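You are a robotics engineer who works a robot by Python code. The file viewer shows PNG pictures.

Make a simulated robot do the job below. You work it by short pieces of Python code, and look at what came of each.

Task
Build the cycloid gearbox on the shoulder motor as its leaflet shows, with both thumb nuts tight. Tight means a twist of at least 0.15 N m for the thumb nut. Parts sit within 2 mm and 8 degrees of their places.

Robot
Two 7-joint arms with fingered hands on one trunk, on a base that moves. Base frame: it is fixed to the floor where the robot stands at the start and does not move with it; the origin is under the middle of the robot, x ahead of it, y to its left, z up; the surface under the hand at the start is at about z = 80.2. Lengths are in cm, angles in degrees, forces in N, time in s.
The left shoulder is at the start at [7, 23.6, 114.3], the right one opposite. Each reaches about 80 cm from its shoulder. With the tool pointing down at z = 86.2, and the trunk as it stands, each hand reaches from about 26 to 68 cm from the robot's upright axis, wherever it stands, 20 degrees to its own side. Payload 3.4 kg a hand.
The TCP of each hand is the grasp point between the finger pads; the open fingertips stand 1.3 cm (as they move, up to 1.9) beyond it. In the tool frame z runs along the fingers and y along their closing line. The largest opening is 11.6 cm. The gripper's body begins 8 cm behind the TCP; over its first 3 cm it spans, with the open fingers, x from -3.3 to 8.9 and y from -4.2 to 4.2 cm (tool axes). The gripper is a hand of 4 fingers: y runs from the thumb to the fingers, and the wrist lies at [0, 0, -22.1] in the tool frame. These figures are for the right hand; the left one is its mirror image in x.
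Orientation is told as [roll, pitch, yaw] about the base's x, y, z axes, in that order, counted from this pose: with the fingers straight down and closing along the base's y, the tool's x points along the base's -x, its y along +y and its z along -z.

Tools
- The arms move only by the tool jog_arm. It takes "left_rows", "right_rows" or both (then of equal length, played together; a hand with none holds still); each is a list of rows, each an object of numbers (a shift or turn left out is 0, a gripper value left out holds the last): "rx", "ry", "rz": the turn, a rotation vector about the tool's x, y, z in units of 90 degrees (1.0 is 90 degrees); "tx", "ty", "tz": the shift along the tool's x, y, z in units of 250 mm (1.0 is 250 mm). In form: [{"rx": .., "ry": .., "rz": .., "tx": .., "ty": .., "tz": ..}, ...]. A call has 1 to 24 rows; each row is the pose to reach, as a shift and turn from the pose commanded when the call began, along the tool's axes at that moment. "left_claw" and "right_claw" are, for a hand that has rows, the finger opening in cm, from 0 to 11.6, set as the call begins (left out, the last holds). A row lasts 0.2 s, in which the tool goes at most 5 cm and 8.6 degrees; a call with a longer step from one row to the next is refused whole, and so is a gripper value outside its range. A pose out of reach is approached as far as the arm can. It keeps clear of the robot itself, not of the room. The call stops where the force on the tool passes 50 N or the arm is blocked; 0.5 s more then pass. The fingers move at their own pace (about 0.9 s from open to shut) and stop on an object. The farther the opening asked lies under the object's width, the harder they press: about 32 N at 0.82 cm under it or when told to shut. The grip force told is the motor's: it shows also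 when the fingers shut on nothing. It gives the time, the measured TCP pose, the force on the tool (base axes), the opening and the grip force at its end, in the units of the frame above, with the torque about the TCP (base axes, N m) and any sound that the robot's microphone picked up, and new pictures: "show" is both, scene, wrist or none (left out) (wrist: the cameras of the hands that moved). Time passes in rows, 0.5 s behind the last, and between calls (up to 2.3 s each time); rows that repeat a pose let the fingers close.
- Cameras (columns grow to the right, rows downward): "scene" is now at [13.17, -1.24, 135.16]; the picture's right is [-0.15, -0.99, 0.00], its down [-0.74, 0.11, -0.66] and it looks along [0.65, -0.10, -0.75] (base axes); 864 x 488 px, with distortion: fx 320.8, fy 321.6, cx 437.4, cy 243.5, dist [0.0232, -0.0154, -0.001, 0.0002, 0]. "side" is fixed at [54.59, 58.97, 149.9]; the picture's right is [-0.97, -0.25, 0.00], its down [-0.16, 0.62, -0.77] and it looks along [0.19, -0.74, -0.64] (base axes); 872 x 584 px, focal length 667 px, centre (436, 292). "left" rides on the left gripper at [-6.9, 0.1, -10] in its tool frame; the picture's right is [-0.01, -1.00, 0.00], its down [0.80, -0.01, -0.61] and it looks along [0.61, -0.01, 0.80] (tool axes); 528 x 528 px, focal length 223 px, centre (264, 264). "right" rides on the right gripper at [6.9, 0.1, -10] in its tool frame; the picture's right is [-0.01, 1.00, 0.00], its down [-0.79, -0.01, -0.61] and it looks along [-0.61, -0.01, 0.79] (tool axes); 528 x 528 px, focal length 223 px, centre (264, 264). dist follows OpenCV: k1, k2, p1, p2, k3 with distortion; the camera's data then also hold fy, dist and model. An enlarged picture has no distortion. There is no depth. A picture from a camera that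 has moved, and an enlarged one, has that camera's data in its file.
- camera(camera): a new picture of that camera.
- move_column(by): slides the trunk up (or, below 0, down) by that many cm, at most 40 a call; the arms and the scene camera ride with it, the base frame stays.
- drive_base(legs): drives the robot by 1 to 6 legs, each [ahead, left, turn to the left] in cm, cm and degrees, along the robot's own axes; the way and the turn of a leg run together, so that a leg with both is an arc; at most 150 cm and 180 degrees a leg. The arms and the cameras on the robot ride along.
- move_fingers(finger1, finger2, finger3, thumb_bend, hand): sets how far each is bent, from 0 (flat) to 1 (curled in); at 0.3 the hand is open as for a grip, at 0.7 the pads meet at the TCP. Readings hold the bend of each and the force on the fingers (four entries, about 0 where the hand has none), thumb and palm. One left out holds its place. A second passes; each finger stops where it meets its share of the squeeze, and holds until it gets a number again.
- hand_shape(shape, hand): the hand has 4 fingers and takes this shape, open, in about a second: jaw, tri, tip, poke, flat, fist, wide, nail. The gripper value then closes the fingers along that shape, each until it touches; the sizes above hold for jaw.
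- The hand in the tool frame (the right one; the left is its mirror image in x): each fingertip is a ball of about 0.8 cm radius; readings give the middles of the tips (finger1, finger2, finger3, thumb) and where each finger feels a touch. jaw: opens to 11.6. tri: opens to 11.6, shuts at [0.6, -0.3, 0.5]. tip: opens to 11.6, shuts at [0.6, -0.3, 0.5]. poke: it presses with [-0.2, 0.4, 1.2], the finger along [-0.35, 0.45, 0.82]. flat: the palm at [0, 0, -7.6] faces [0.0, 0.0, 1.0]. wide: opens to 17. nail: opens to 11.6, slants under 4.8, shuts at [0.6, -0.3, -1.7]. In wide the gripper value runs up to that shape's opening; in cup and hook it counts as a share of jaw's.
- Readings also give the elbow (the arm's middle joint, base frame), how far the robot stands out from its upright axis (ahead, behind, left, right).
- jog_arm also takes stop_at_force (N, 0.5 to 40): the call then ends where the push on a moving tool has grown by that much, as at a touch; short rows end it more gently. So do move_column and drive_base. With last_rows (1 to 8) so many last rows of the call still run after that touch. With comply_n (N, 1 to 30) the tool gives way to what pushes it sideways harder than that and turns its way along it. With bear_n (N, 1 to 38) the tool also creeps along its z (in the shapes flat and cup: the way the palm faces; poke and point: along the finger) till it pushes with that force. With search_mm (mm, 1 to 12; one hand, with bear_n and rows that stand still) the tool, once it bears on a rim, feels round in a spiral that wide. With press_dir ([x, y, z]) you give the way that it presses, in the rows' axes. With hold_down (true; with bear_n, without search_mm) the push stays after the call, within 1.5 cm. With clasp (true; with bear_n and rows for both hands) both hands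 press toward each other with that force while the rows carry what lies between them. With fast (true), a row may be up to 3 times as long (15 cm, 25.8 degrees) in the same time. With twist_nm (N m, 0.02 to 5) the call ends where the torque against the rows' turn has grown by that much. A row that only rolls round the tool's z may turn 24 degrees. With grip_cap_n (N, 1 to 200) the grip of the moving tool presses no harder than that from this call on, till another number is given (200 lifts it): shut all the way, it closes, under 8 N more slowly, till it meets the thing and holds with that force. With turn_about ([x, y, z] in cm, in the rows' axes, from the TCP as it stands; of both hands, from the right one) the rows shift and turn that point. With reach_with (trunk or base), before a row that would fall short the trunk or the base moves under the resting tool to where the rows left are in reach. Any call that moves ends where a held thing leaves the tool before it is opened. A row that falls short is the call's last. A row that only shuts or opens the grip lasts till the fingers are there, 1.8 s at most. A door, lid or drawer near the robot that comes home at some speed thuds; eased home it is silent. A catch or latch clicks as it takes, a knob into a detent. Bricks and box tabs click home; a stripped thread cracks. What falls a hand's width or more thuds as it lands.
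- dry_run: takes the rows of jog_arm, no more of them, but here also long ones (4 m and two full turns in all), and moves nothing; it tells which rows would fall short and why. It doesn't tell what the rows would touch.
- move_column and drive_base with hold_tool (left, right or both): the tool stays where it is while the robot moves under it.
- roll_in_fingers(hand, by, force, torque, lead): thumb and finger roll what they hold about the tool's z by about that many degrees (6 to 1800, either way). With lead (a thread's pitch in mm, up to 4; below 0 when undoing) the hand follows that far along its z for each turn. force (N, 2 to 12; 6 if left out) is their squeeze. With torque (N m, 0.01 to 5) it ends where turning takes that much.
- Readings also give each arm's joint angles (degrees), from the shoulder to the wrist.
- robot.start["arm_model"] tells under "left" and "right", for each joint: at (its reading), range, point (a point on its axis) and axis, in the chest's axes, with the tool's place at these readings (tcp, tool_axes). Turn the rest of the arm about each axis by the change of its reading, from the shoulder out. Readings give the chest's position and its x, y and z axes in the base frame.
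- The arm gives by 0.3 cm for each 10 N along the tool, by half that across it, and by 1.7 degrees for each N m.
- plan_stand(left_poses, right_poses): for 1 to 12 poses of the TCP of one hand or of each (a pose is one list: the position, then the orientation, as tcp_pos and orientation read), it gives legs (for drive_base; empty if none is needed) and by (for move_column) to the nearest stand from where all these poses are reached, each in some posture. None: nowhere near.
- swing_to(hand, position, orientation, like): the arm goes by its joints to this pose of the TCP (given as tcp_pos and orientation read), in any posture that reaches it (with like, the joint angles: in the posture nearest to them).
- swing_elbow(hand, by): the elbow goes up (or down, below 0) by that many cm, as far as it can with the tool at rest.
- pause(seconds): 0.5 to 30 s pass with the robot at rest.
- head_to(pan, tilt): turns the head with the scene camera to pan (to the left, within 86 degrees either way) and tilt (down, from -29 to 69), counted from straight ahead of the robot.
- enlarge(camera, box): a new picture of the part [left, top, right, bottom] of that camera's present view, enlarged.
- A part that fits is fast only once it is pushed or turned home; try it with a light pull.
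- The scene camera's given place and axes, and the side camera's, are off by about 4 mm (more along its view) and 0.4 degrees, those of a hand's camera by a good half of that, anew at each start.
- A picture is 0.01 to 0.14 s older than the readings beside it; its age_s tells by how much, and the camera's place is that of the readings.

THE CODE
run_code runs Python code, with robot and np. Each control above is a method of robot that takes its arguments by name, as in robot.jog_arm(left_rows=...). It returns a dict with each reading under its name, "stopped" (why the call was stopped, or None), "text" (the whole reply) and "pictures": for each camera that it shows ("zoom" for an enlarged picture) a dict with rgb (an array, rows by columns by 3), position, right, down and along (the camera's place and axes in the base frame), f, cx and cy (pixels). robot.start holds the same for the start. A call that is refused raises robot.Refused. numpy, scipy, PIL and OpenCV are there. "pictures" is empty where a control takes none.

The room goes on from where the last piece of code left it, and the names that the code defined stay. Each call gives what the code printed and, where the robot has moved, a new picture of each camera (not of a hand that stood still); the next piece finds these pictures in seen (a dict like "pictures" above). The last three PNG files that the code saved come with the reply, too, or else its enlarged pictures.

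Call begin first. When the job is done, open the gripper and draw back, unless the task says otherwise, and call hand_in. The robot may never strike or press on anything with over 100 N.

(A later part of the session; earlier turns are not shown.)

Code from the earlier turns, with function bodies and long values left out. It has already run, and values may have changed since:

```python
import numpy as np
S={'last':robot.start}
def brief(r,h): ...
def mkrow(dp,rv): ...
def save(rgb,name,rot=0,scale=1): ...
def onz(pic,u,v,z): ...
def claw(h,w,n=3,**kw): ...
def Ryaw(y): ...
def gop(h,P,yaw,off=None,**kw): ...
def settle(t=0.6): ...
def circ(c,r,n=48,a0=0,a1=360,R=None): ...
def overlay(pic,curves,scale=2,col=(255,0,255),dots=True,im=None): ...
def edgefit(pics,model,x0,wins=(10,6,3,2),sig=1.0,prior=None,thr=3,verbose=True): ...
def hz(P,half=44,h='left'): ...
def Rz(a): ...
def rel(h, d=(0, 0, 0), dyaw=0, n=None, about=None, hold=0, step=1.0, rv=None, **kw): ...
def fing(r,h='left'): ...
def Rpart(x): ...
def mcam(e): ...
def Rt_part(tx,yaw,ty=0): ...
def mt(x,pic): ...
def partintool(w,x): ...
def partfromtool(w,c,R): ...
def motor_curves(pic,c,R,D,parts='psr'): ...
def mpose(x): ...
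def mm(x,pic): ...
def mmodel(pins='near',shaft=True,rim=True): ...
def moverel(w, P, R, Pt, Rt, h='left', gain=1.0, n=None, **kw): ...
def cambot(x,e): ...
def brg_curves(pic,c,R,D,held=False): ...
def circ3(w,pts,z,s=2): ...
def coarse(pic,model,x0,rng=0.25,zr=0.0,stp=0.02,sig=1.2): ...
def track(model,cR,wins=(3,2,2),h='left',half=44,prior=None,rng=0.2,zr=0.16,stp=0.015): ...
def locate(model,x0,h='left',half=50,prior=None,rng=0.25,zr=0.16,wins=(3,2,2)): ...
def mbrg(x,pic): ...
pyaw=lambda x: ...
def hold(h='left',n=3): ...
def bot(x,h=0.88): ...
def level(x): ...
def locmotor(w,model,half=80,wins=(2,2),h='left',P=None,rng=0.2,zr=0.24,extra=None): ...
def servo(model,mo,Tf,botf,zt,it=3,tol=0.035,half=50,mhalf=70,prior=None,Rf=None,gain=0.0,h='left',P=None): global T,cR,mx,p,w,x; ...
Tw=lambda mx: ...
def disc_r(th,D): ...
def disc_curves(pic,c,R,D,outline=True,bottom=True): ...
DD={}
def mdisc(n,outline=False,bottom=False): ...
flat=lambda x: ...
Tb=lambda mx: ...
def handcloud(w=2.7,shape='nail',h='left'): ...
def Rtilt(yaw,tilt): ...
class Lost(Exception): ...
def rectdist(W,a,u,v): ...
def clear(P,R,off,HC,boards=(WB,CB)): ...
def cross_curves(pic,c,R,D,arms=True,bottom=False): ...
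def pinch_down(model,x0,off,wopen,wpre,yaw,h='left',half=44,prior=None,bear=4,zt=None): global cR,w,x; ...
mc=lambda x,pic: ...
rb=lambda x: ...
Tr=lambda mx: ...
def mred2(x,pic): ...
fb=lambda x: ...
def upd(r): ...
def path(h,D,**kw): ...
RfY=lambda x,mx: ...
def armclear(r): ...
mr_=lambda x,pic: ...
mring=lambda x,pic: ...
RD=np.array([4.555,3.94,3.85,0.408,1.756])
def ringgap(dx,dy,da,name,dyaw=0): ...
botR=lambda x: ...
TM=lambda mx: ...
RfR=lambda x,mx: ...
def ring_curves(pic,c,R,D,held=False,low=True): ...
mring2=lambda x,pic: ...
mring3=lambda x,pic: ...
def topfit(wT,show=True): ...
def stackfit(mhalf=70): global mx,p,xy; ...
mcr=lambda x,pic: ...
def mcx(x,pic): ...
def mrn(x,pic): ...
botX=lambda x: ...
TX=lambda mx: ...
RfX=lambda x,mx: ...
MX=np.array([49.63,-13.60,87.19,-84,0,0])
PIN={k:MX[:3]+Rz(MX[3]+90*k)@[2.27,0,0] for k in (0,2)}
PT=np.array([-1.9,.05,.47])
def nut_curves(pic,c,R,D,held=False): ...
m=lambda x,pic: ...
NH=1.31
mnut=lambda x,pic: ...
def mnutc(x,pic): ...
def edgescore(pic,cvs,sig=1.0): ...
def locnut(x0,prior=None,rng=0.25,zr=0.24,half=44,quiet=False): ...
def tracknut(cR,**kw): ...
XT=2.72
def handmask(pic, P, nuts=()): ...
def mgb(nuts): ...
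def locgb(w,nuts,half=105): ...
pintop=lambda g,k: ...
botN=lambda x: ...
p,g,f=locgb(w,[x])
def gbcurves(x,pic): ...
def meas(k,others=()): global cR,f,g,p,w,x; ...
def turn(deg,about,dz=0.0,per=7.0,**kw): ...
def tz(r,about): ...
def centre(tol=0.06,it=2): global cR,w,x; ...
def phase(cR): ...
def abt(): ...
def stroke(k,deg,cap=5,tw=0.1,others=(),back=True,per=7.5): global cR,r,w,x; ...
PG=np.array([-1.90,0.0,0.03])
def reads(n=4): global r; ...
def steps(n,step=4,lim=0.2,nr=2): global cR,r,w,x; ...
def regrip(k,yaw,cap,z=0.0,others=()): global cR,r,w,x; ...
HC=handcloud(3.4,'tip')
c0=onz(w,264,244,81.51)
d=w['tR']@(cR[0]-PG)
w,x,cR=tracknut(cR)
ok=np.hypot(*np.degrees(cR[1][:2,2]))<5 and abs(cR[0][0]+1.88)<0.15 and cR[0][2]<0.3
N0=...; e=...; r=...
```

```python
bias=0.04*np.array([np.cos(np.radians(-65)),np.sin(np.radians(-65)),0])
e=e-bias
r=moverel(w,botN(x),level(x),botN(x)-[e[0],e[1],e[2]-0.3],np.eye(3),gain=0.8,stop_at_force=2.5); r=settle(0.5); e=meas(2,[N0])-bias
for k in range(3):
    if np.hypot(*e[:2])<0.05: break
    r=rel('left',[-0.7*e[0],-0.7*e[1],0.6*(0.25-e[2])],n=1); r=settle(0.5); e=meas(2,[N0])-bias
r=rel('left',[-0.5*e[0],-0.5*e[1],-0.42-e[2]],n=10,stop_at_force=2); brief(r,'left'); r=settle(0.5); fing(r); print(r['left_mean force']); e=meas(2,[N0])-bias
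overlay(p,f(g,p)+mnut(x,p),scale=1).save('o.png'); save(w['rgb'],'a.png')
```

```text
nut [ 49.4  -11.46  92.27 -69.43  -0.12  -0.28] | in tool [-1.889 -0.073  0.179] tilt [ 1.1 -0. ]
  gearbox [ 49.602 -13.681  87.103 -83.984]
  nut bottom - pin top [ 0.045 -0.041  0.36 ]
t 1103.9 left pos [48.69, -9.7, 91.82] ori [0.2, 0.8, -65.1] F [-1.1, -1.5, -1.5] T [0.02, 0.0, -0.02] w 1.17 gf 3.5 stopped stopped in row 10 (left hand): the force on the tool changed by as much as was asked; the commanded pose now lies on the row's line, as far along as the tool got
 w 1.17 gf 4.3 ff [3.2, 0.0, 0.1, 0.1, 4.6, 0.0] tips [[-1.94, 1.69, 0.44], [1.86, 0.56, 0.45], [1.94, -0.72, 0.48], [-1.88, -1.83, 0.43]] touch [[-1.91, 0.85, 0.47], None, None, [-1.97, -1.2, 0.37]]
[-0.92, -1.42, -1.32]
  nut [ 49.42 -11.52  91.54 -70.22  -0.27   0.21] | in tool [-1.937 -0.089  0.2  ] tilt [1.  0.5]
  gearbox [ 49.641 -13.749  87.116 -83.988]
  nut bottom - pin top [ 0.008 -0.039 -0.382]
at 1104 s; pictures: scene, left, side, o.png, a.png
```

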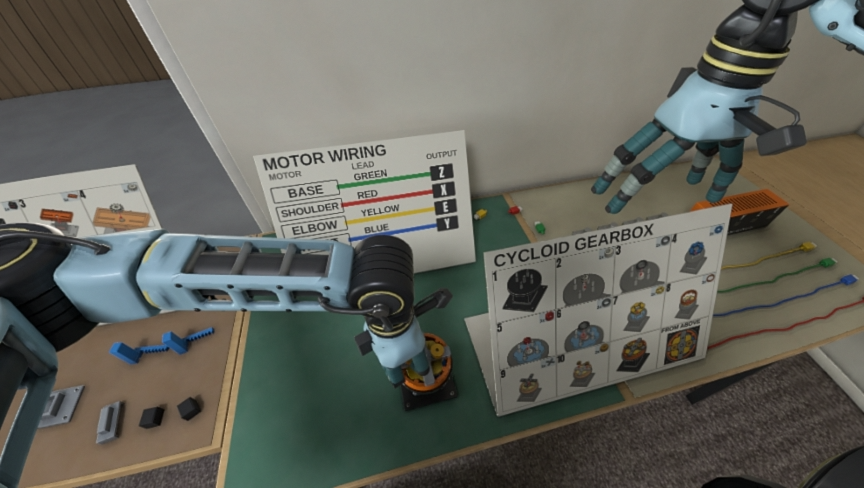

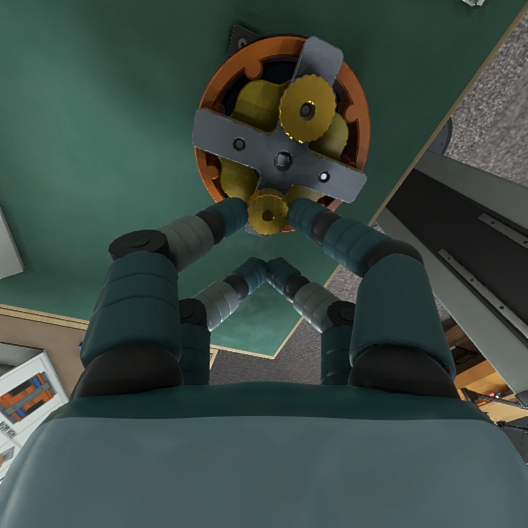

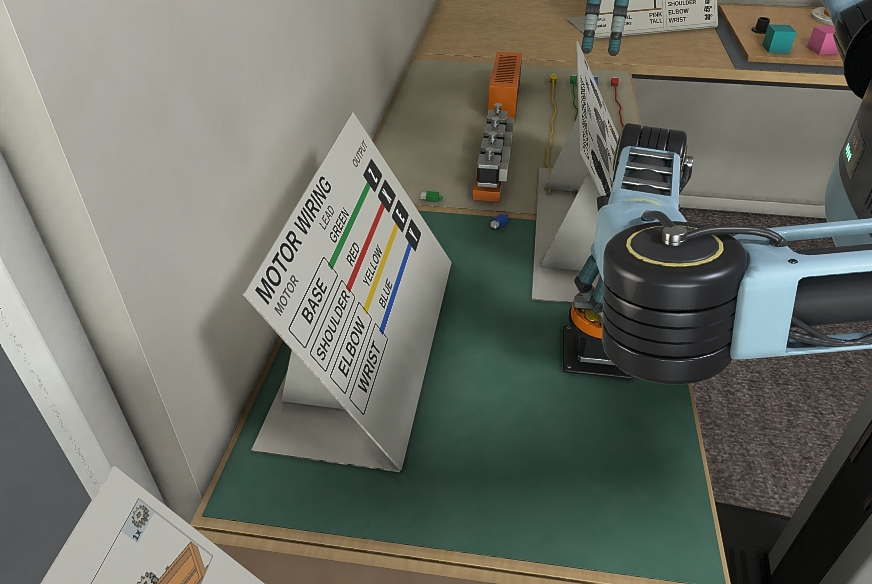

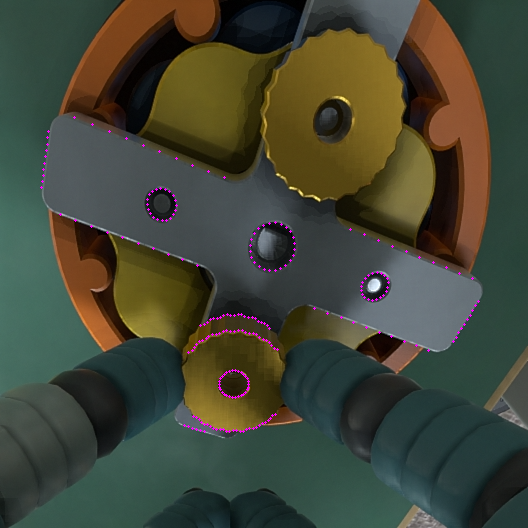

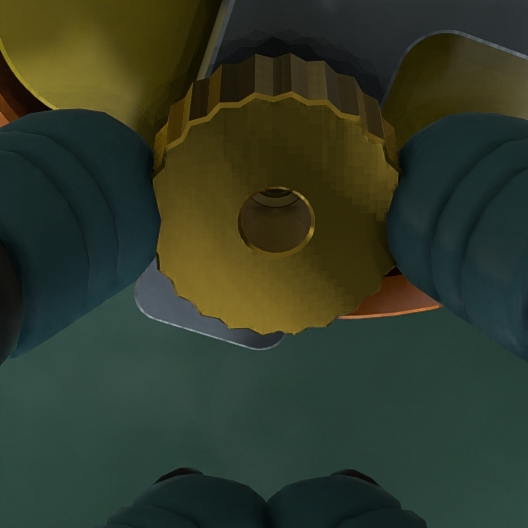

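```python
r=turn(-85,abt(),bear_n=2,twist_nm=0.12,grip_cap_n=5); brief(r,'left'); r=settle(0.5); fing(r); print(r['left_mean force'],r['left_joint angles']); e=meas(2,[N0])
r=rel('left',[0,0,0.22],n=4); r=settle(0.6); print('pull',r['left_mean force']); e=meas(2,[N0])
r=claw('left',3.0,n=3); r=settle(0.5); w,x,cR=tracknut(cR,prior=flat)
y=r['left_orientation'][2]; r=moverel(w,x[:3],w['tR'],x[:3],Ryaw(y)); r=settle(0.5); PG[:]=[-1.90,0.0,0.12]; centre()
r=turn(-22-y,abt(),per=6,stop_at_force=3); brief(r,'left'); r=settle(0.5); e=meas(2,[N0])
overlay(p,f(g,p)+mnut(x,p),scale=1).save('o.png')
```

```text
t 1107.6 left pos [51.0, -10.63, 91.71] ori [-0.2, 0.6, -150.4] F [-0.3, -0.5, 2.5] T [-0.02, 0.01, 0.02] w 1.28 gf 4.9 stopped None
 w 1.28 gf 5.1 ff [5.3, 0.0, 0.0, 0.1, 4.9, 0.0] tips [[-1.94, 1.69, 0.44], [1.86, 0.56, 0.45], [1.88, -0.68, 0.44], [-1.97, -1.73, 0.42]] touch [[-1.91, 0.89, 0.47], None, None, [-1.94, -1.23, 0.46]]
[-0.1, 0.06, 1.78] [88.0, 21.0, -101.6, 111.2, -96.8, 79.6, -149.8]
  nut [  49.31  -11.5    91.64 -152.73   -0.02   -0.21] | in tool [-1.955 -0.035  0.042] tilt [ 0.4 -0.3]
  gearbox [ 49.575 -13.726  87.201 -83.699]
  nut bottom - pin top [-0.007 -0.028 -0.375]
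pull [-1.24, -1.06, -1.28]
  nut [  49.37  -11.53   91.58 -152.67    0.01   -0.24] | in tool [-1.976 -0.033  0.125] tilt [ 0.4 -0.3]
  gearbox [ 49.633 -13.757  87.147 -83.679]
  nut bottom - pin top [-0.003 -0.027 -0.378]
  nut [  49.29  -11.4    91.57 -152.75   -0.03   -0.23] | in tool [-2.004  0.001  0.208] tilt [ 0.4 -0.3]
  nut [  49.32  -11.45   91.61 -152.76    0.     -0.19] in tool [-1.877  0.037  0.156]
t 1119.3 left pos [47.71, -10.84, 91.68] ori [-0.1, 0.4, -21.6] F [0.2, 0.1, -0.6] T [-0.01, 0.01, 0.01] w 3.01 gf 0.0 stopped None
  nut [ 49.42 -11.4   91.44 -17.68  -0.02   0.17] | in tool [-1.842  0.106  0.158] tilt [ 0.3 -0. ]
  gearbox [ 49.628 -13.656  87.034 -83.982]
  nut bottom - pin top [ 0.026 -0.002 -0.408]
at 1120 s; pictures: scene, left, side, o.png
```

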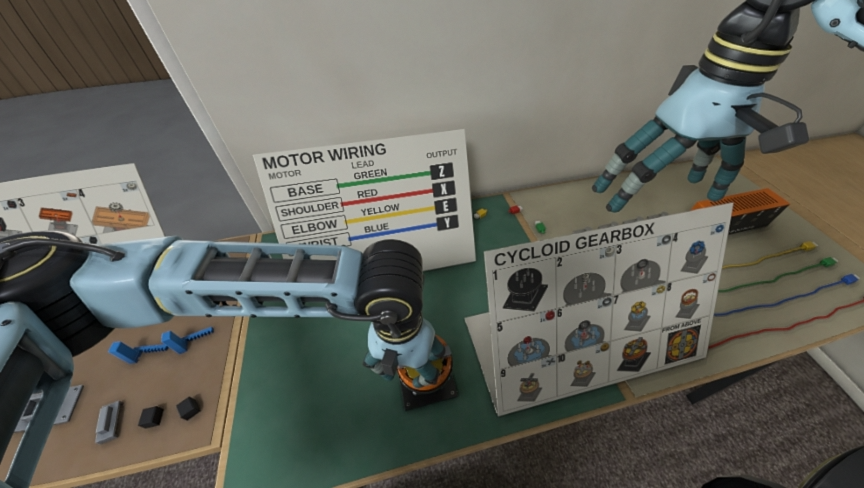

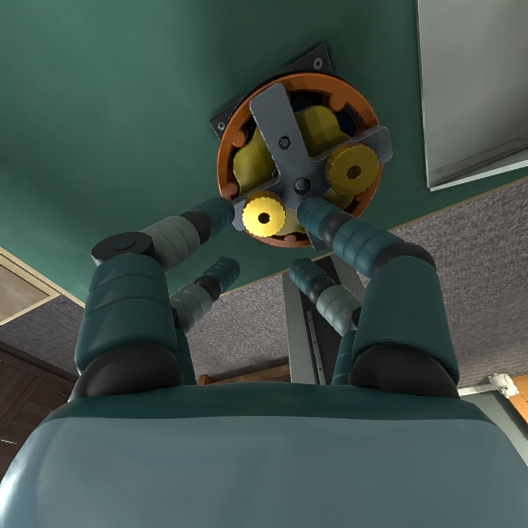

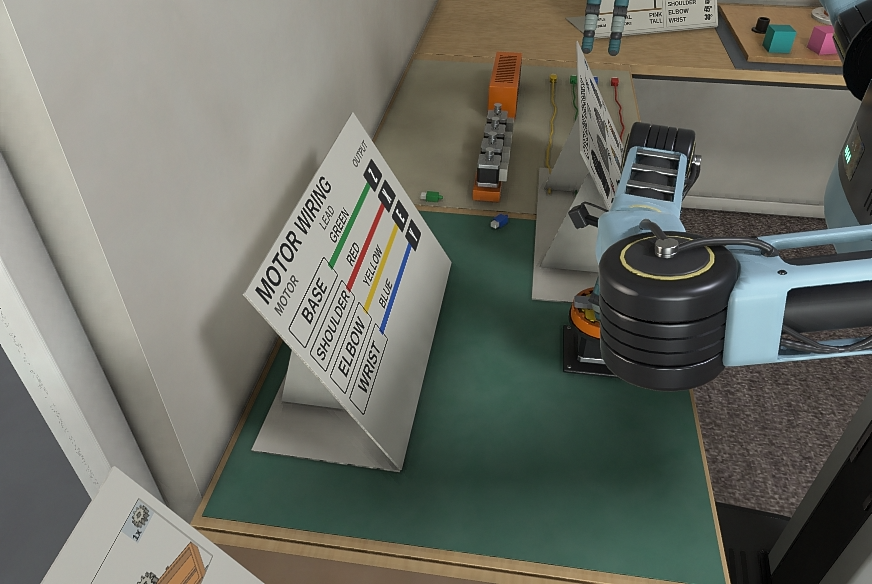

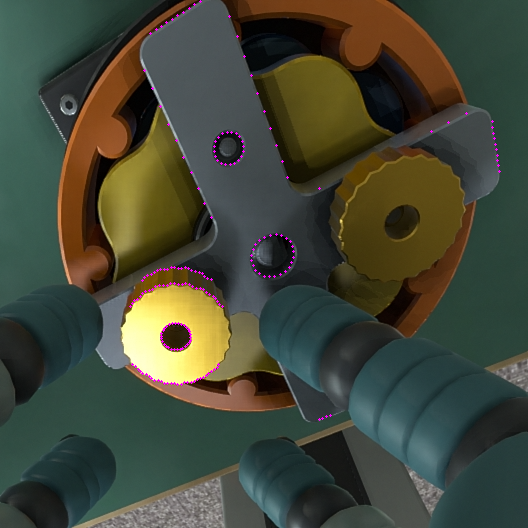

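```python
def turn(deg,about,dz=0.0,per=7.0,**kw):
    n=int(np.ceil(abs(deg)/per)); rows=[mkrow(np.array([0,0,-dz*i/n]),np.array([0,0,-deg*i/n])) for i in range(1,n+1)]
    return upd(robot.jog_arm(left_rows=rows,turn_about=[float(a) for a in about],**kw))
w,x,cR=tracknut(cR,prior=flat,quiet=True); r=moverel(w,x[:3],w['tR'],x[:3],Ryaw(-22)); r=settle(0.5); print(r['left_orientation'])
tot2=85
for i in range(7):
    st,dn=stroke(2,130,others=[N0]); tot2+=dn; print('total',tot2)
    if st: break
overlay(p,f(g,p)+mnut(x,p),scale=1).save('o.png')
```

```text
[0.1, -0.1, -21.9]
  nut [ 49.45 -11.38  91.52 -17.69  -0.02   0.04] in tool [-2.015 -0.018  0.115]
 turned 130.0 stop None Tz 0.038 F [-2.7, 0.8, 0.6] ff [4.7, 0.1, 0.0, 0.0, 6.0, 0.1] slip -3.6 in tool [-2.07 -0.07  0.05]
  nut [ 49.43 -11.43  91.47  -9.01  -0.23   0.2 ] | in tool [-2.065 -0.057  0.119] tilt [-0.   0.2]
  gearbox [ 49.644 -13.684  87.098 -83.868]
  nut bottom - pin top [ 0.023 -0.005 -0.438]
total 215.0
  nut [ 49.42 -11.41  91.46  -9.05  -0.06   0.09] in tool [-1.936 -0.01   0.182]
 turned 129.7 stop None Tz 0.042 F [-0.4, 1.1, 1.2] ff [3.5, 0.0, 0.0, 0.0, 4.4, 0.1] slip 7.0 in tool [-1.94 -0.03  0.1 ]
  nut [ 49.38 -11.39  91.43 -11.15  -0.     0.17] | in tool [-1.957 -0.088  0.152] tilt [0.1 0.2]
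  gearbox [ 49.59  -13.645  87.084 -84.007]
  nut bottom - pin top [ 0.023  0.001 -0.462]
total 344.7
  nut [ 49.32 -11.39  91.43 -10.98  -0.02   0.12] in tool [-1.915 -0.042  0.153]
 turned 130.0 stop None Tz 0.048 F [-1.6, 1.5, 0.2] ff [4.0, 0.0, 0.0, 0.0, 5.5, 0.0] slip 5.5 in tool [-1.95 -0.02  0.03]
  nut [ 49.35 -11.43  91.43 -11.48  -0.12   0.21] | in tool [-2.005 -0.     0.091] tilt [0.  0.3]
  gearbox [ 49.564 -13.689  87.112 -83.914]
  nut bottom - pin top [ 0.026  0.    -0.497]
total 474.7
  nut [ 49.31 -11.38  91.41 -11.33  -0.04   0.11] in tool [-1.916 -0.051  0.09 ]
 turned 129.9 stop None Tz 0.036 F [1.1, 0.9, -0.6] ff [3.7, 0.1, 0.0, 0.0, 3.8, 0.0] slip 3.2 in tool [-1.88 -0.02  0.09]
  nut [ 49.41 -11.48  91.44  -9.35  -0.14   0.13] | in tool [-1.887 -0.073  0.172] tilt [0.  0.2]
  gearbox [ 49.624 -13.734  87.142 -84.046]
  nut bottom - pin top [ 0.023 -0.005 -0.514]
total 604.6
  nut [ 49.37 -11.41  91.49  -9.35  -0.03   0.1 ] in tool [-1.939 -0.006  0.095]
 turned 130.1 stop None Tz 0.023 F [-2.1, 0.9, 0.8] ff [4.5, 0.0, 0.1, 0.0, 6.2, 0.0] slip 7.3 in tool [-2.   -0.03  0.02]
  nut [ 49.49 -11.45  91.38 -12.47  -0.11   0.13] | in tool [-2.054 -0.042  0.105] tilt [-0.   0.1]
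  gearbox [ 49.704 -13.709  87.116 -83.911]
  nut bottom - pin top [ 0.023  0.001 -0.547]
total 734.7
  nut [ 49.49 -11.36  91.37 -12.49  -0.05   0.03] in tool [-1.927  0.004  0.155]
 turned 130.2 stop None Tz 0.04 F [-3.5, 0.6, 0.4] ff [3.9, 0.0, 0.1, 0.0, 5.6, 0.0] slip 5.3 in tool [-2.01  0.02  0.09]
  nut [ 49.38 -11.38  91.38 -12.96  -0.18   0.29] | in tool [-1.979  0.063  0.14 ] tilt [0.1 0.1]
  gearbox [ 49.593 -13.639  87.133 -83.9  ]
  nut bottom - pin top [ 0.025 -0.005 -0.563]
total 864.9000000000001
  nut [ 49.42 -11.4   91.37 -12.95  -0.02   0.26] in tool [-1.894 -0.102  0.154]
 turned 130.3 stop None Tz 0.017 F [-2.3, 1.2, 1.8] ff [4.8, 0.1, 0.0, 0.0, 6.5, 0.0] slip 5.5 in tool [-1.89 -0.09  0.08]
  nut [ 49.45 -11.35  91.29 -13.88  -0.15   0.14] | in tool [-1.834  0.042  0.144] tilt [-0. -0.]
  gearbox [ 49.662 -13.604  87.086 -83.968]
  nut bottom - pin top [ 0.023 -0.002 -0.606]
total 995.2
at 1217 s; pictures: scene, side, o.png
```

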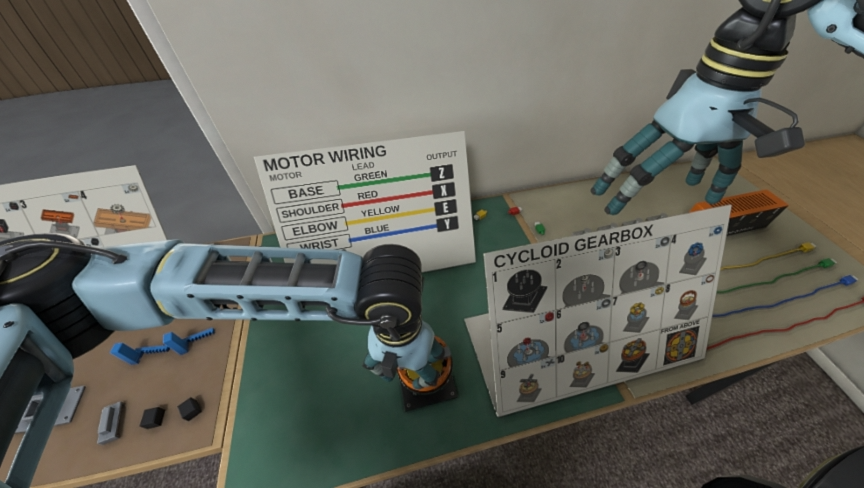

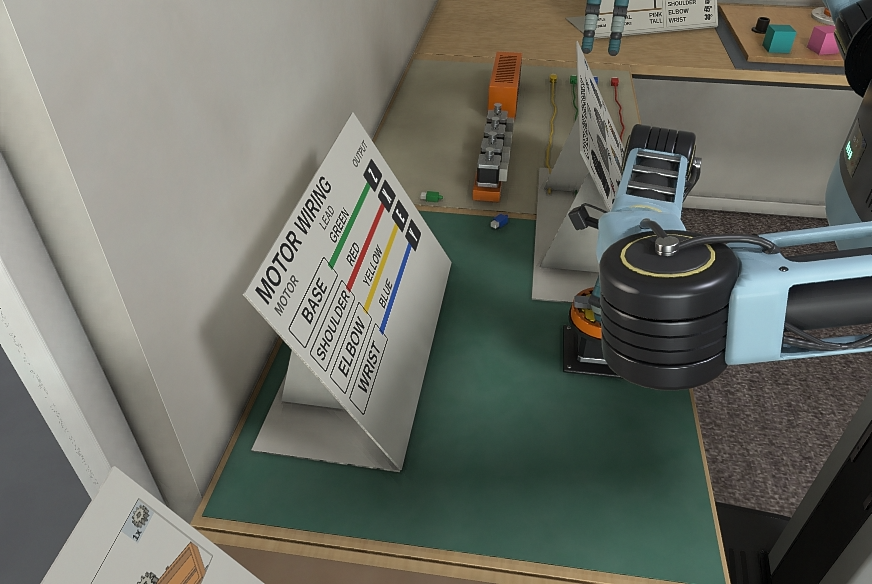

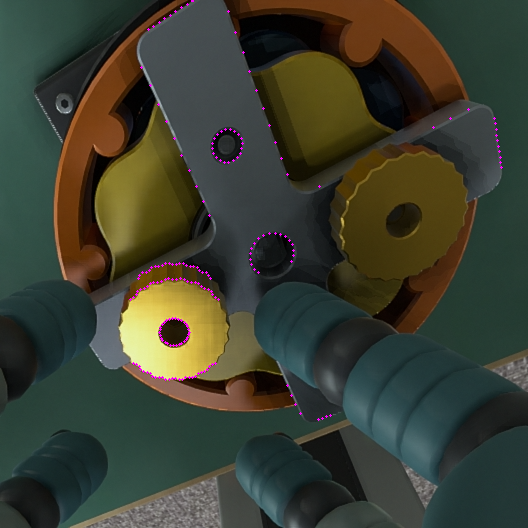

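```python
PG[:]=[-1.90,0.0,0.22]; zprev=-0.606
for i in range(5):
    st,dn=stroke(2,130,cap=7,tw=0.085,others=[N0]); tot2+=dn; print('total',tot2)
    if st: break
    zn=(botN(x)-pintop(g,2))[2]
    if zn>zprev-0.008 and zn<-0.66: break
    zprev=zn
save(w['rgb'],'a.png')
```

```text
nut [ 49.42 -11.45  91.39 -13.96  -0.06   0.07] in tool [-1.927  0.035  0.192]
 turned 130.2 stop None Tz 0.03 F [-1.0, 0.7, 1.1] ff [5.4, 0.0, 0.0, 0.0, 6.0, 0.0] slip 5.8 in tool [-1.96 -0.07  0.07]
  nut [ 49.42 -11.35  91.27 -14.7   -0.28   0.21] | in tool [-1.938 -0.129  0.121] tilt [-0.   0.3]
  gearbox [ 49.632 -13.613  87.083 -83.9  ]
  nut bottom - pin top [ 0.026  0.001 -0.626]
total 1125.4
  nut [ 49.43 -11.38  91.31 -14.84  -0.07   0.15] in tool [-1.874  0.05   0.317]
 turned 129.6 stop None Tz 0.051 F [1.2, 0.7, 2.5] ff [6.5, 0.0, 0.0, 0.0, 6.2, 0.0] slip 3.8 in tool [-1.88  0.09  0.2 ]
  nut [ 49.41 -11.38  91.18 -13.05  -0.1    0.29] | in tool [-1.98   0.074  0.256] tilt [0.1 0.2]
  gearbox [ 49.628 -13.637  87.022 -83.846]
  nut bottom - pin top [ 0.023 -0.002 -0.648]
total 1255.0
  nut [ 49.41 -11.37  91.29 -13.26  -0.03   0.08] in tool [-1.88   0.025  0.206]
 turned 129.9 stop None Tz 0.019 F [-1.2, 0.6, 0.3] ff [2.4, 0.1, 0.1, 0.0, 3.1, 0.1] slip 2.5 in tool [-1.83 -0.07  0.17]
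  nut [ 49.46 -11.43  91.23 -10.52  -0.27   0.23] | in tool [-1.837 -0.133  0.239] tilt [0.1 0.3]
  gearbox [ 49.674 -13.688  87.097 -83.961]
  nut bottom - pin top [ 0.017 -0.006 -0.679]
total 1384.9
  nut [ 49.44 -11.47  91.3  -10.41  -0.06   0.07] in tool [-1.906 -0.037  0.193]
 turned 129.8 stop None Tz 0.112 F [-0.2, 0.6, 0.8] ff [6.8, 0.1, 0.1, 0.0, 6.6, 0.0] slip 1.0 in tool [-1.89 -0.01  0.13]
  nut [ 49.48 -11.36  91.16  -5.32  -0.14   0.31] | in tool [-1.882  0.045  0.269] tilt [-0.1  0.2]
  gearbox [ 49.691 -13.605  87.062 -83.933]
  nut bottom - pin top [ 0.018 -0.011 -0.71 ]
total 1514.7
  nut [ 49.48 -11.36  91.16  -5.39  -0.03   0.22] in tool [-1.883  0.045  0.267]
 turned 129.6 stop None Tz 0.082 F [3.4, 1.4, -0.1] ff [8.1, 0.1, 0.0, 0.1, 6.1, 0.0] slip 6.2 in tool [-2.22  0.05  0.16]
  nut [ 49.49 -11.51  91.2   -5.39  -0.23   0.27] | in tool [-2.421  0.164  0.251] tilt [0.  0.1]
  gearbox [ 49.706 -13.762  87.117 -83.898]
  nut bottom - pin top [ 0.016 -0.006 -0.728]
total 1644.3
at 1283 s; pictures: scene, left, side, a.png
```

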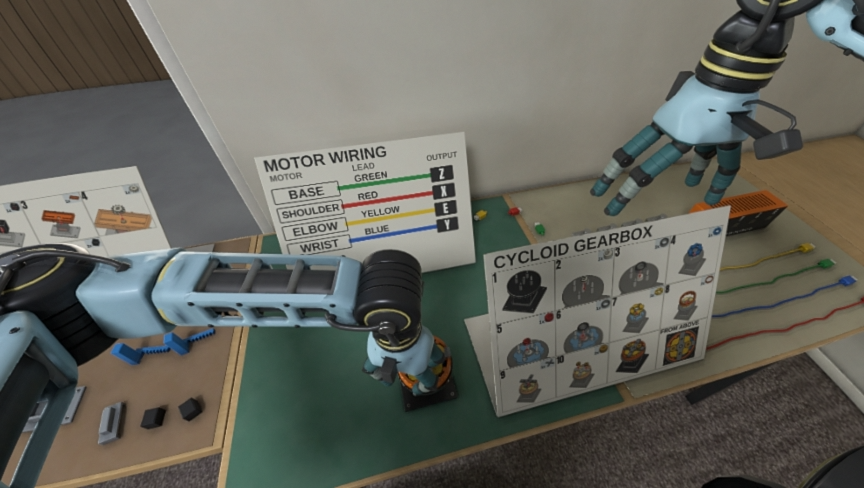

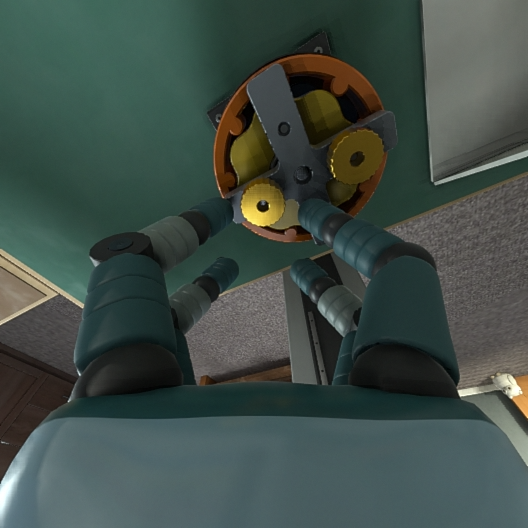

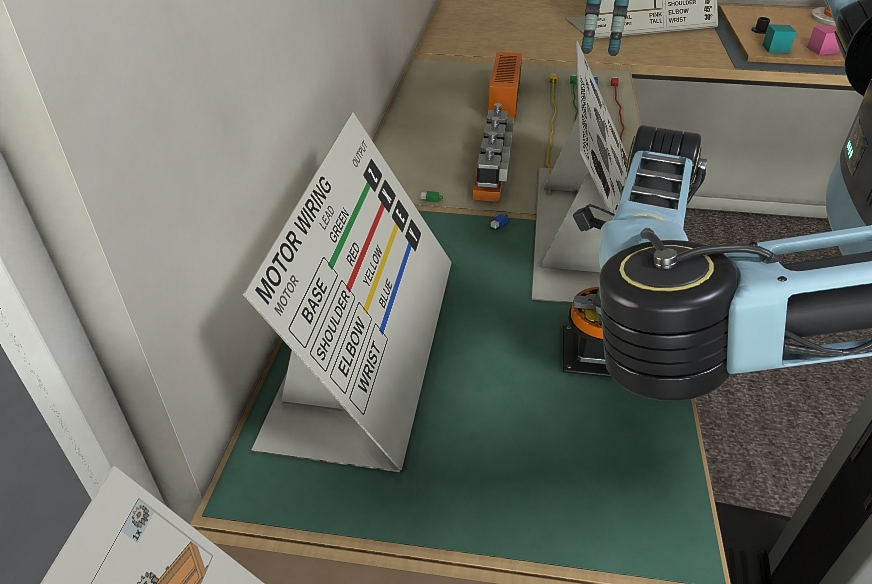

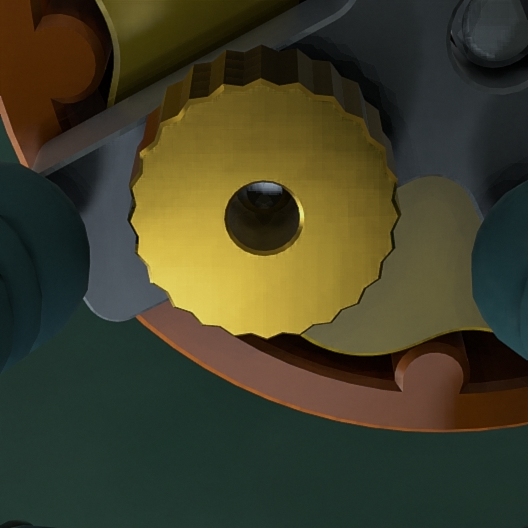

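```python
regrip(2,-64,26,z=0.1,others=[N0])
steps(14,nr=2,lim=0.23); save(w['rgb'],'a.png')
```

```text
nut [ 49.43 -11.51  91.27 -50.38   0.15   0.02] | in tool [-2.433  0.155  0.605] tilt [-0.5 -0. ]
  gearbox [ 49.649 -13.726  87.114 -83.91 ]
  nut bottom - pin top [ 0.02  -0.04  -0.653]
  nut [ 50.18 -11.91  90.36 -69.82   0.02   4.87] in tool [-2.334  0.18   0.617]
 free (np.float64(-0.2893110866683437), array([-5.57 ,  9.415,  7.315]), array([-0.095,  0.12 , -0.295])) [-0.4, -0.4, -64.4]
 w 1.65 gf 26.3 ff [23.7, 0.0, 0.0, 0.1, 35.5, 0.0] tips [[-1.97, 0.98, 0.4], [1.93, 0.49, 0.29], [1.92, -0.44, 0.28], [-1.69, -1.85, 0.37]] touch [[-1.8, 0.58, 0.45], None, None, [-1.74, -1.81, 0.47]]
  nut [ 50.14 -11.8   90.   -72.21   0.01   5.24] | in tool [-2.045  0.05   0.702] tilt [-2.6  4.5]
 gripped (np.float64(-0.1696571819456916), array([-3.225,  5.335,  2.47 ]), array([-0.03,  0.13, -0.18]))
yaw -68.3 Tz -0.279 -0.286 F [-2.5  2.9  2.7] nut phase -81.3 in tool [-1.97 -0.23  0.58] ff 22.5 40.0 w 1.63
yaw -72.3 Tz -0.153 -0.147 F [-2.1  0.4  1.8] nut phase -81.1 in tool [-2.15 -0.43  0.34] ff 22.1 43.3 w 1.59
yaw -75.9 Tz -0.137 -0.073 F [-0.7 -2.5  1. ] nut phase -83.7 in tool [-2.04 -0.59  0.38] ff 21.7 38.6 w 1.6
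yaw -80.0 Tz -0.016 0.034 F [-1.4 -5.3  1.2] nut phase -80.3 in tool [-2.04 -0.77  0.29] ff 19.8 31.5 w 1.6
yaw -83.7 Tz 0.2 0.19 F [-0.7 -7.7  0.4] nut phase -80.4 in tool [-2.04 -0.57 -0.1 ] ff 32.1 27.1 w 1.59
yaw -86.8 Tz 0.546 0.527 F [-1.8 -6.   0.8] nut phase -80.1 in tool [-2.13 -0.55 -0.13] ff 44.9 31.4 w 1.53
at 1308 s; pictures: scene, left, side, a.png
```

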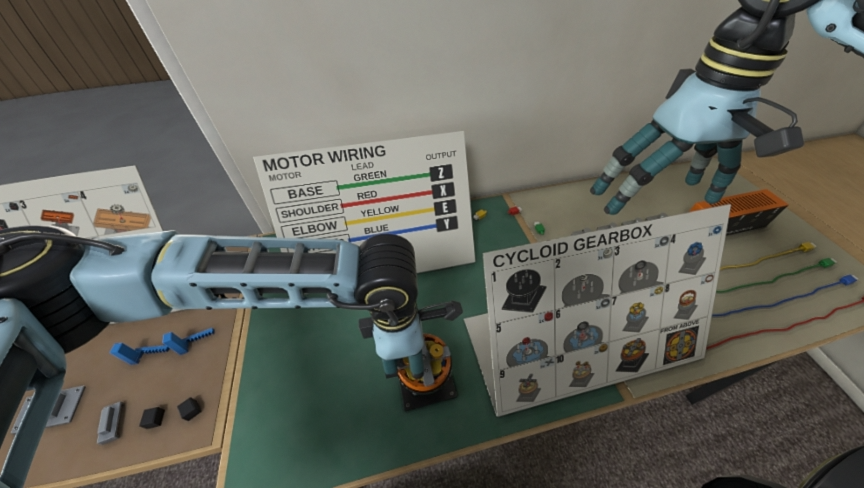

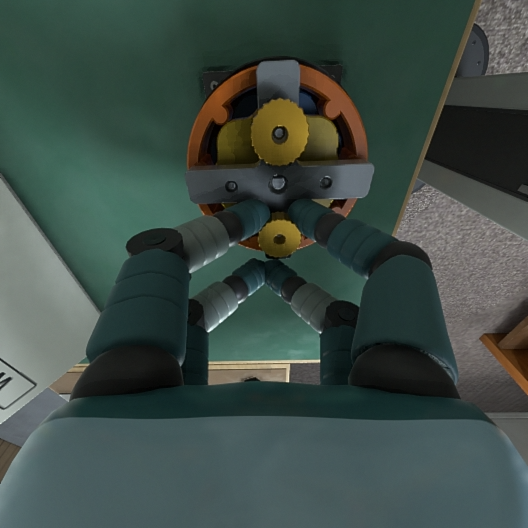

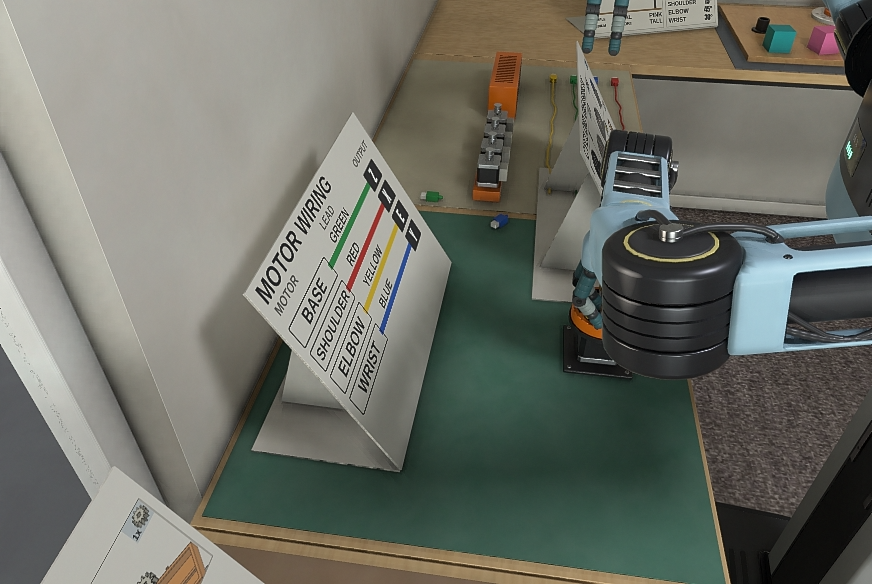

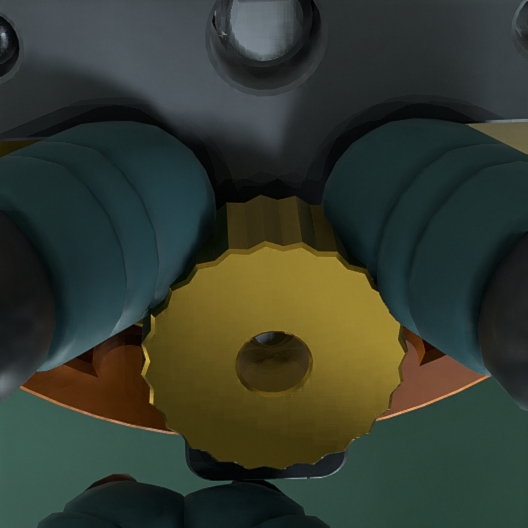

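```python
print(r['text'][-900:])
r=turn(6,np.array([-1.9,-0.3,0.47]),per=3); brief(r,'left')
r=claw('left',3.4,n=4,grip_cap_n=4); brief(r,'left')
r=rel('left',[0,0.4,0.5],n=2); brief(r,'left'); r=rel('left',[0,0.3,1.6],n=3); r=settle(0.5); brief(r,'left'); fing(r)
w=hz(MX[:3]+[0,0,2.5],115); save(w['rgb'],'a.png',scale=2)
```

```text
s: [84.5, 22.2, -100.5, 112.8, -99.8, 80.4, -85.4]
left_elbow: [47.55, 19.69, 118.58]
right_tcp_pos: [56.25, -44.78, 115.69]
right_orientation: [0.1, 0.2, 0.6]
right_wrist_force: [-0.6, 0.6, 0.5]
right_mean force: [0.09, -0.2, 0.07]
right_torque: [0.0, 0.01, 0.0]
right_grip_width: 11.61
right_gripper_force: 0.0
right_shape: jaw
right_bend: [0.3, 0.3, 0.3, 0.3]
right_finger forces: [0.1, 0.1, 0.0, 0.0, 0.0, 0.0]
right_fingertips: [[1.96, 6.6, 0.49], [-1.93, 6.58, 0.52], [-1.93, -6.55, 0.47], [1.85, -6.64, 0.49]]
right_joint angles: [143.4, 68.6, -122.2, 107.5, -67.5, 102.3, 126.0]
right_elbow: [30.68, -59.74, 130.31]
trunk travel left (down, up): [-72.4, 21.6]
robot x, y, heading: [14.96, -11.71, 0.7]
stands out: [46.1, 26.3, 36.9, 55.6]
chest position: [15.03, -12.25, 121.51]
chest axes: [[0.9999, 0.01, -0.002], [-0.01, 0.9999, 0.0024], [0.002, -0.0024, 1.0]]
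head pan, tilt: [-8.7, 48.6]
t 1309.0 left pos [49.92, -10.55, 90.77] ori [0.3, -0.2, -81.8] F [-0.5, -9.6, 0.4] T [0.15, 0.05, 0.04] w 1.49 gf 25.8 stopped None
t 1311.5 left pos [49.75, -10.23, 90.72] ori [0.3, -0.3, -82.2] F [-0.6, 2.6, 2.3] T [-0.04, 0.05, -0.08] w 4.26 gf 0.0 stopped None
t 1312.5 left pos [49.94, -9.84, 91.12] ori [0.3, -0.3, -82.0] F [-1.0, 0.1, 0.2] T [-0.01, -0.02, 0.0] w 3.26 gf 0.0 stopped None
t 1314.1 left pos [49.9, -9.68, 92.75] ori [0.3, -0.2, -82.0] F [0.3, 0.1, -0.3] T [0.02, -0.01, 0.01] w 3.35 gf 0.0 stopped None
 w 3.35 gf 0.0 ff [0.0, 0.0, 0.0, 0.1, 0.0, 0.1] tips [[-1.87, 2.51, 0.48], [1.85, 2.5, 0.33], [1.92, -2.52, 0.44], [-1.79, -2.49, 0.53]] touch None
at 1314 s; pictures: scene, left, side, a.png
```

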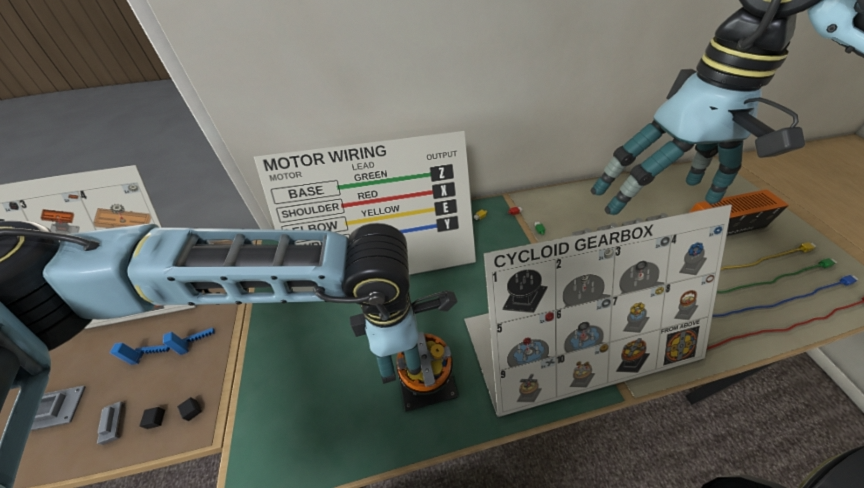

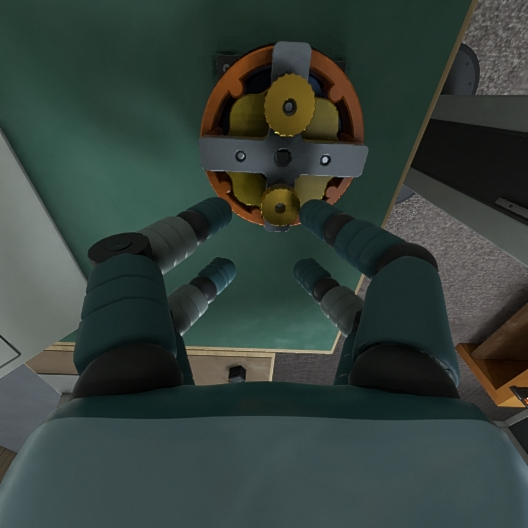

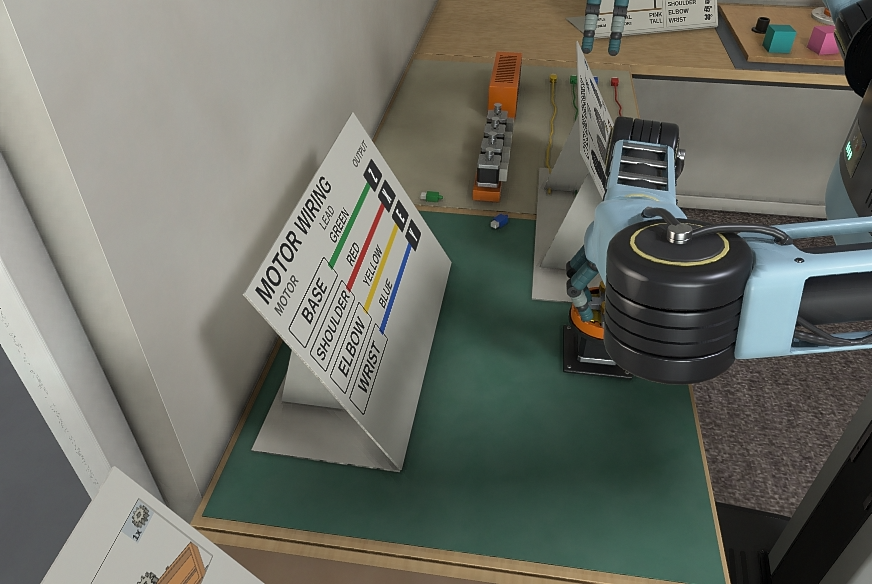

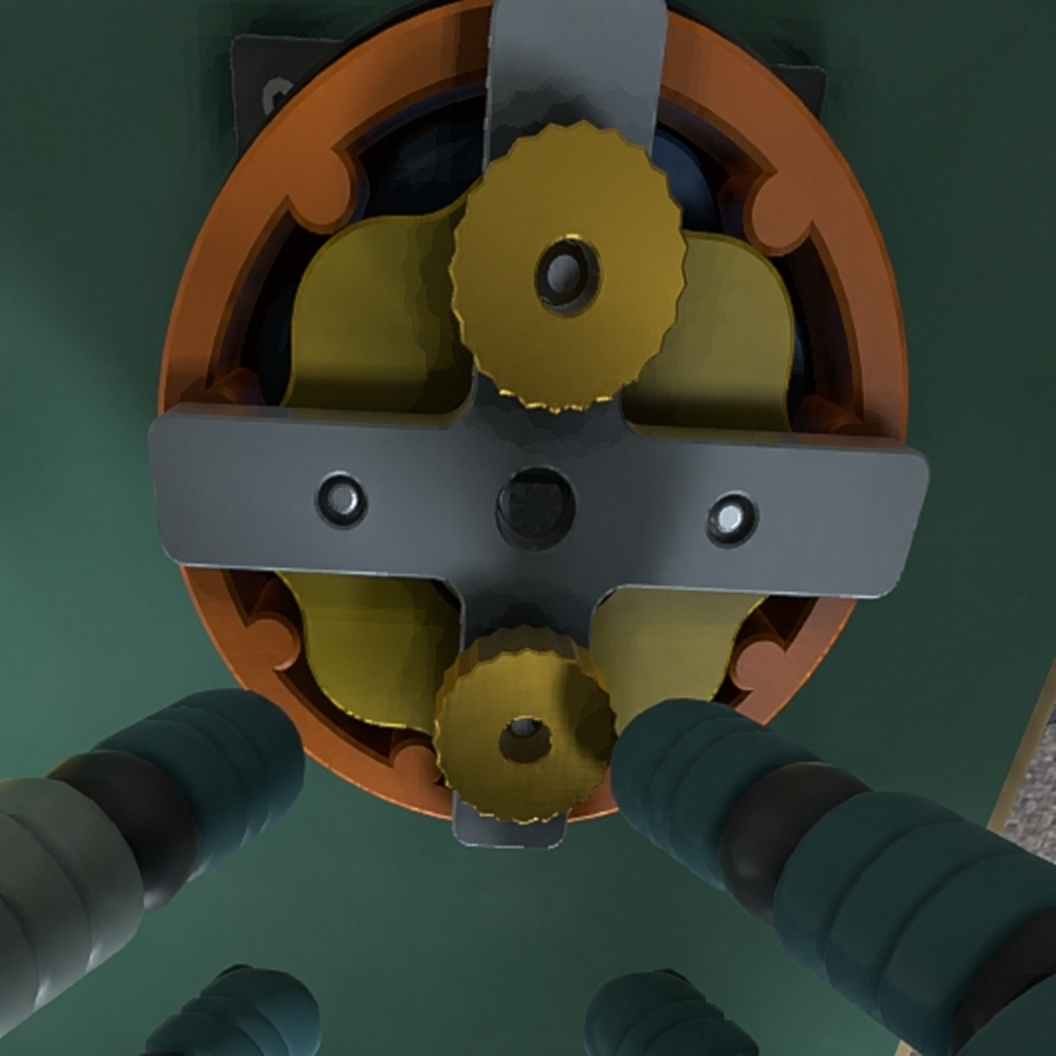

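```python
NW={0:np.array([49.84,-15.85,91.26,49.6,0,0]),2:np.array([49.43,-11.42,91.26,-50.4,0,0])}
def fixnut(k,quiet=False):
    global w,x,cR
    yw=S['last']['left_orientation'][2]; x0=NW[k].copy(); x0[3]+=15*round((yw-x0[3])/15)
    w,x,cR=locnut(x0,prior=flat,quiet=True); dev=x[:3]-NW[k][:3]
    if not quiet: print('  nut',k,x.round(2),'phase',round(x[3]%15,1),'in tool',cR[0].round(3))
    assert np.hypot(*dev[:2])<0.3 and abs(dev[2])<0.3, ('doubtful fit',x)
    NW[k][3]=x[3]
def centre2(k,tol=0.045,it=4):
    global r
    for i in range(it+1):
        fixnut(k,True); d=cR[0]-PG
        if (np.hypot(*d[:2])<tol and abs(d[2])<0.08) or i==it: break
        big=np.linalg.norm(d)>0.2
        r=rel('left',w['tR']@d*(1.0 if big else 0.7),n=max(1,int(np.linalg.norm(d)/0.2)),stop_at_force=3); assert not r['stopped'],r['stopped']; r=settle(0.5)
    print('  centred: in tool',cR[0].round(3),'phase',round(x[3]%15,1))
def stack(w,half=115):
    nuts=[NW[0],NW[2]]; p,g,f=locgb(w,nuts,half); 
    Rg=Rz(g[3])
    def hid(P):
        # hidden by hand, nuts or the cross
        o=p['position']; hm=handmask(p,P,nuts)
        for z in (1.9,2.3,2.72):
            Q=o+(P-o)*((g[2]+z-o[2])/(P[:,2]-o[2]))[:,None]; q=np.abs((Q-g[:3])@Rg)
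            hm|=((q[:,0]<0.95)&(q[:,1]<4.6))|((q[:,1]<0.95)&(q[:,0]<4.6))
        return hm
    def fit(name,fn,nom,a0):
        M=[~hid(c) for c in fn(nom,a0)]
        mod=lambda y,pic:[c[m_] for c,m_ in zip(fn(np.r_[y[:2],nom[2]],y[2]),M) if m_.sum()>=4]
        y=edgefit(p,mod,np.r_[nom[:2],a0],wins=(8,5,3,2),verbose=False); print('  ',name,'offset',(y[:2]-nom[:2]).round(3),'turn',round(y[2]-a0,2)); return mod(y,p)
    th=np.arange(0,360,1.5).reshape(24,-1)
    cy=fit('yellow',lambda c,a:[c-[0,0,.04]+np.c_[disc_r(t,DD['yellow'])*np.cos(np.radians(t+a)),disc_r(t,DD['yellow'])*np.sin(np.radians(t+a)),0*t] for t in th],Tr(g)+[0,0,0.88],g[3])
    cr=fit('ring',lambda c,a:[circ(c-[0,0,.05],RD[0],10,a+15*k,a+15*k+14) for k in range(24)]+[circ(c-[0,0,.05]+Rz(a+40*k)@[RD[2],0,0],RD[3],12,a+40*k+100,a+40*k+260) for k in range(9)],g[:3]+[0,0,1.75],g[3])
    overlay(p,f(g,p)+cy+cr,scale=2).save('o.png'); return g
fixnut(2); g=stack(w); print('nut2 - seat',(botN(x)-pintop(g,2)).round(3))
```

```text
nut 2 [ 49.38 -11.48  91.37 -80.01   0.04   0.05] phase 10.0 in tool [-1.795 -0.782  1.42 ]
  gearbox [ 49.6   -13.666  87.158 -83.981]
   yellow offset [0.025 0.012] turn 0.15
   ring offset [0.045 0.059] turn 0.23
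nut2 - seat [ 0.021 -0.07  -0.602]
at 1314 s; pictures: o.png
```

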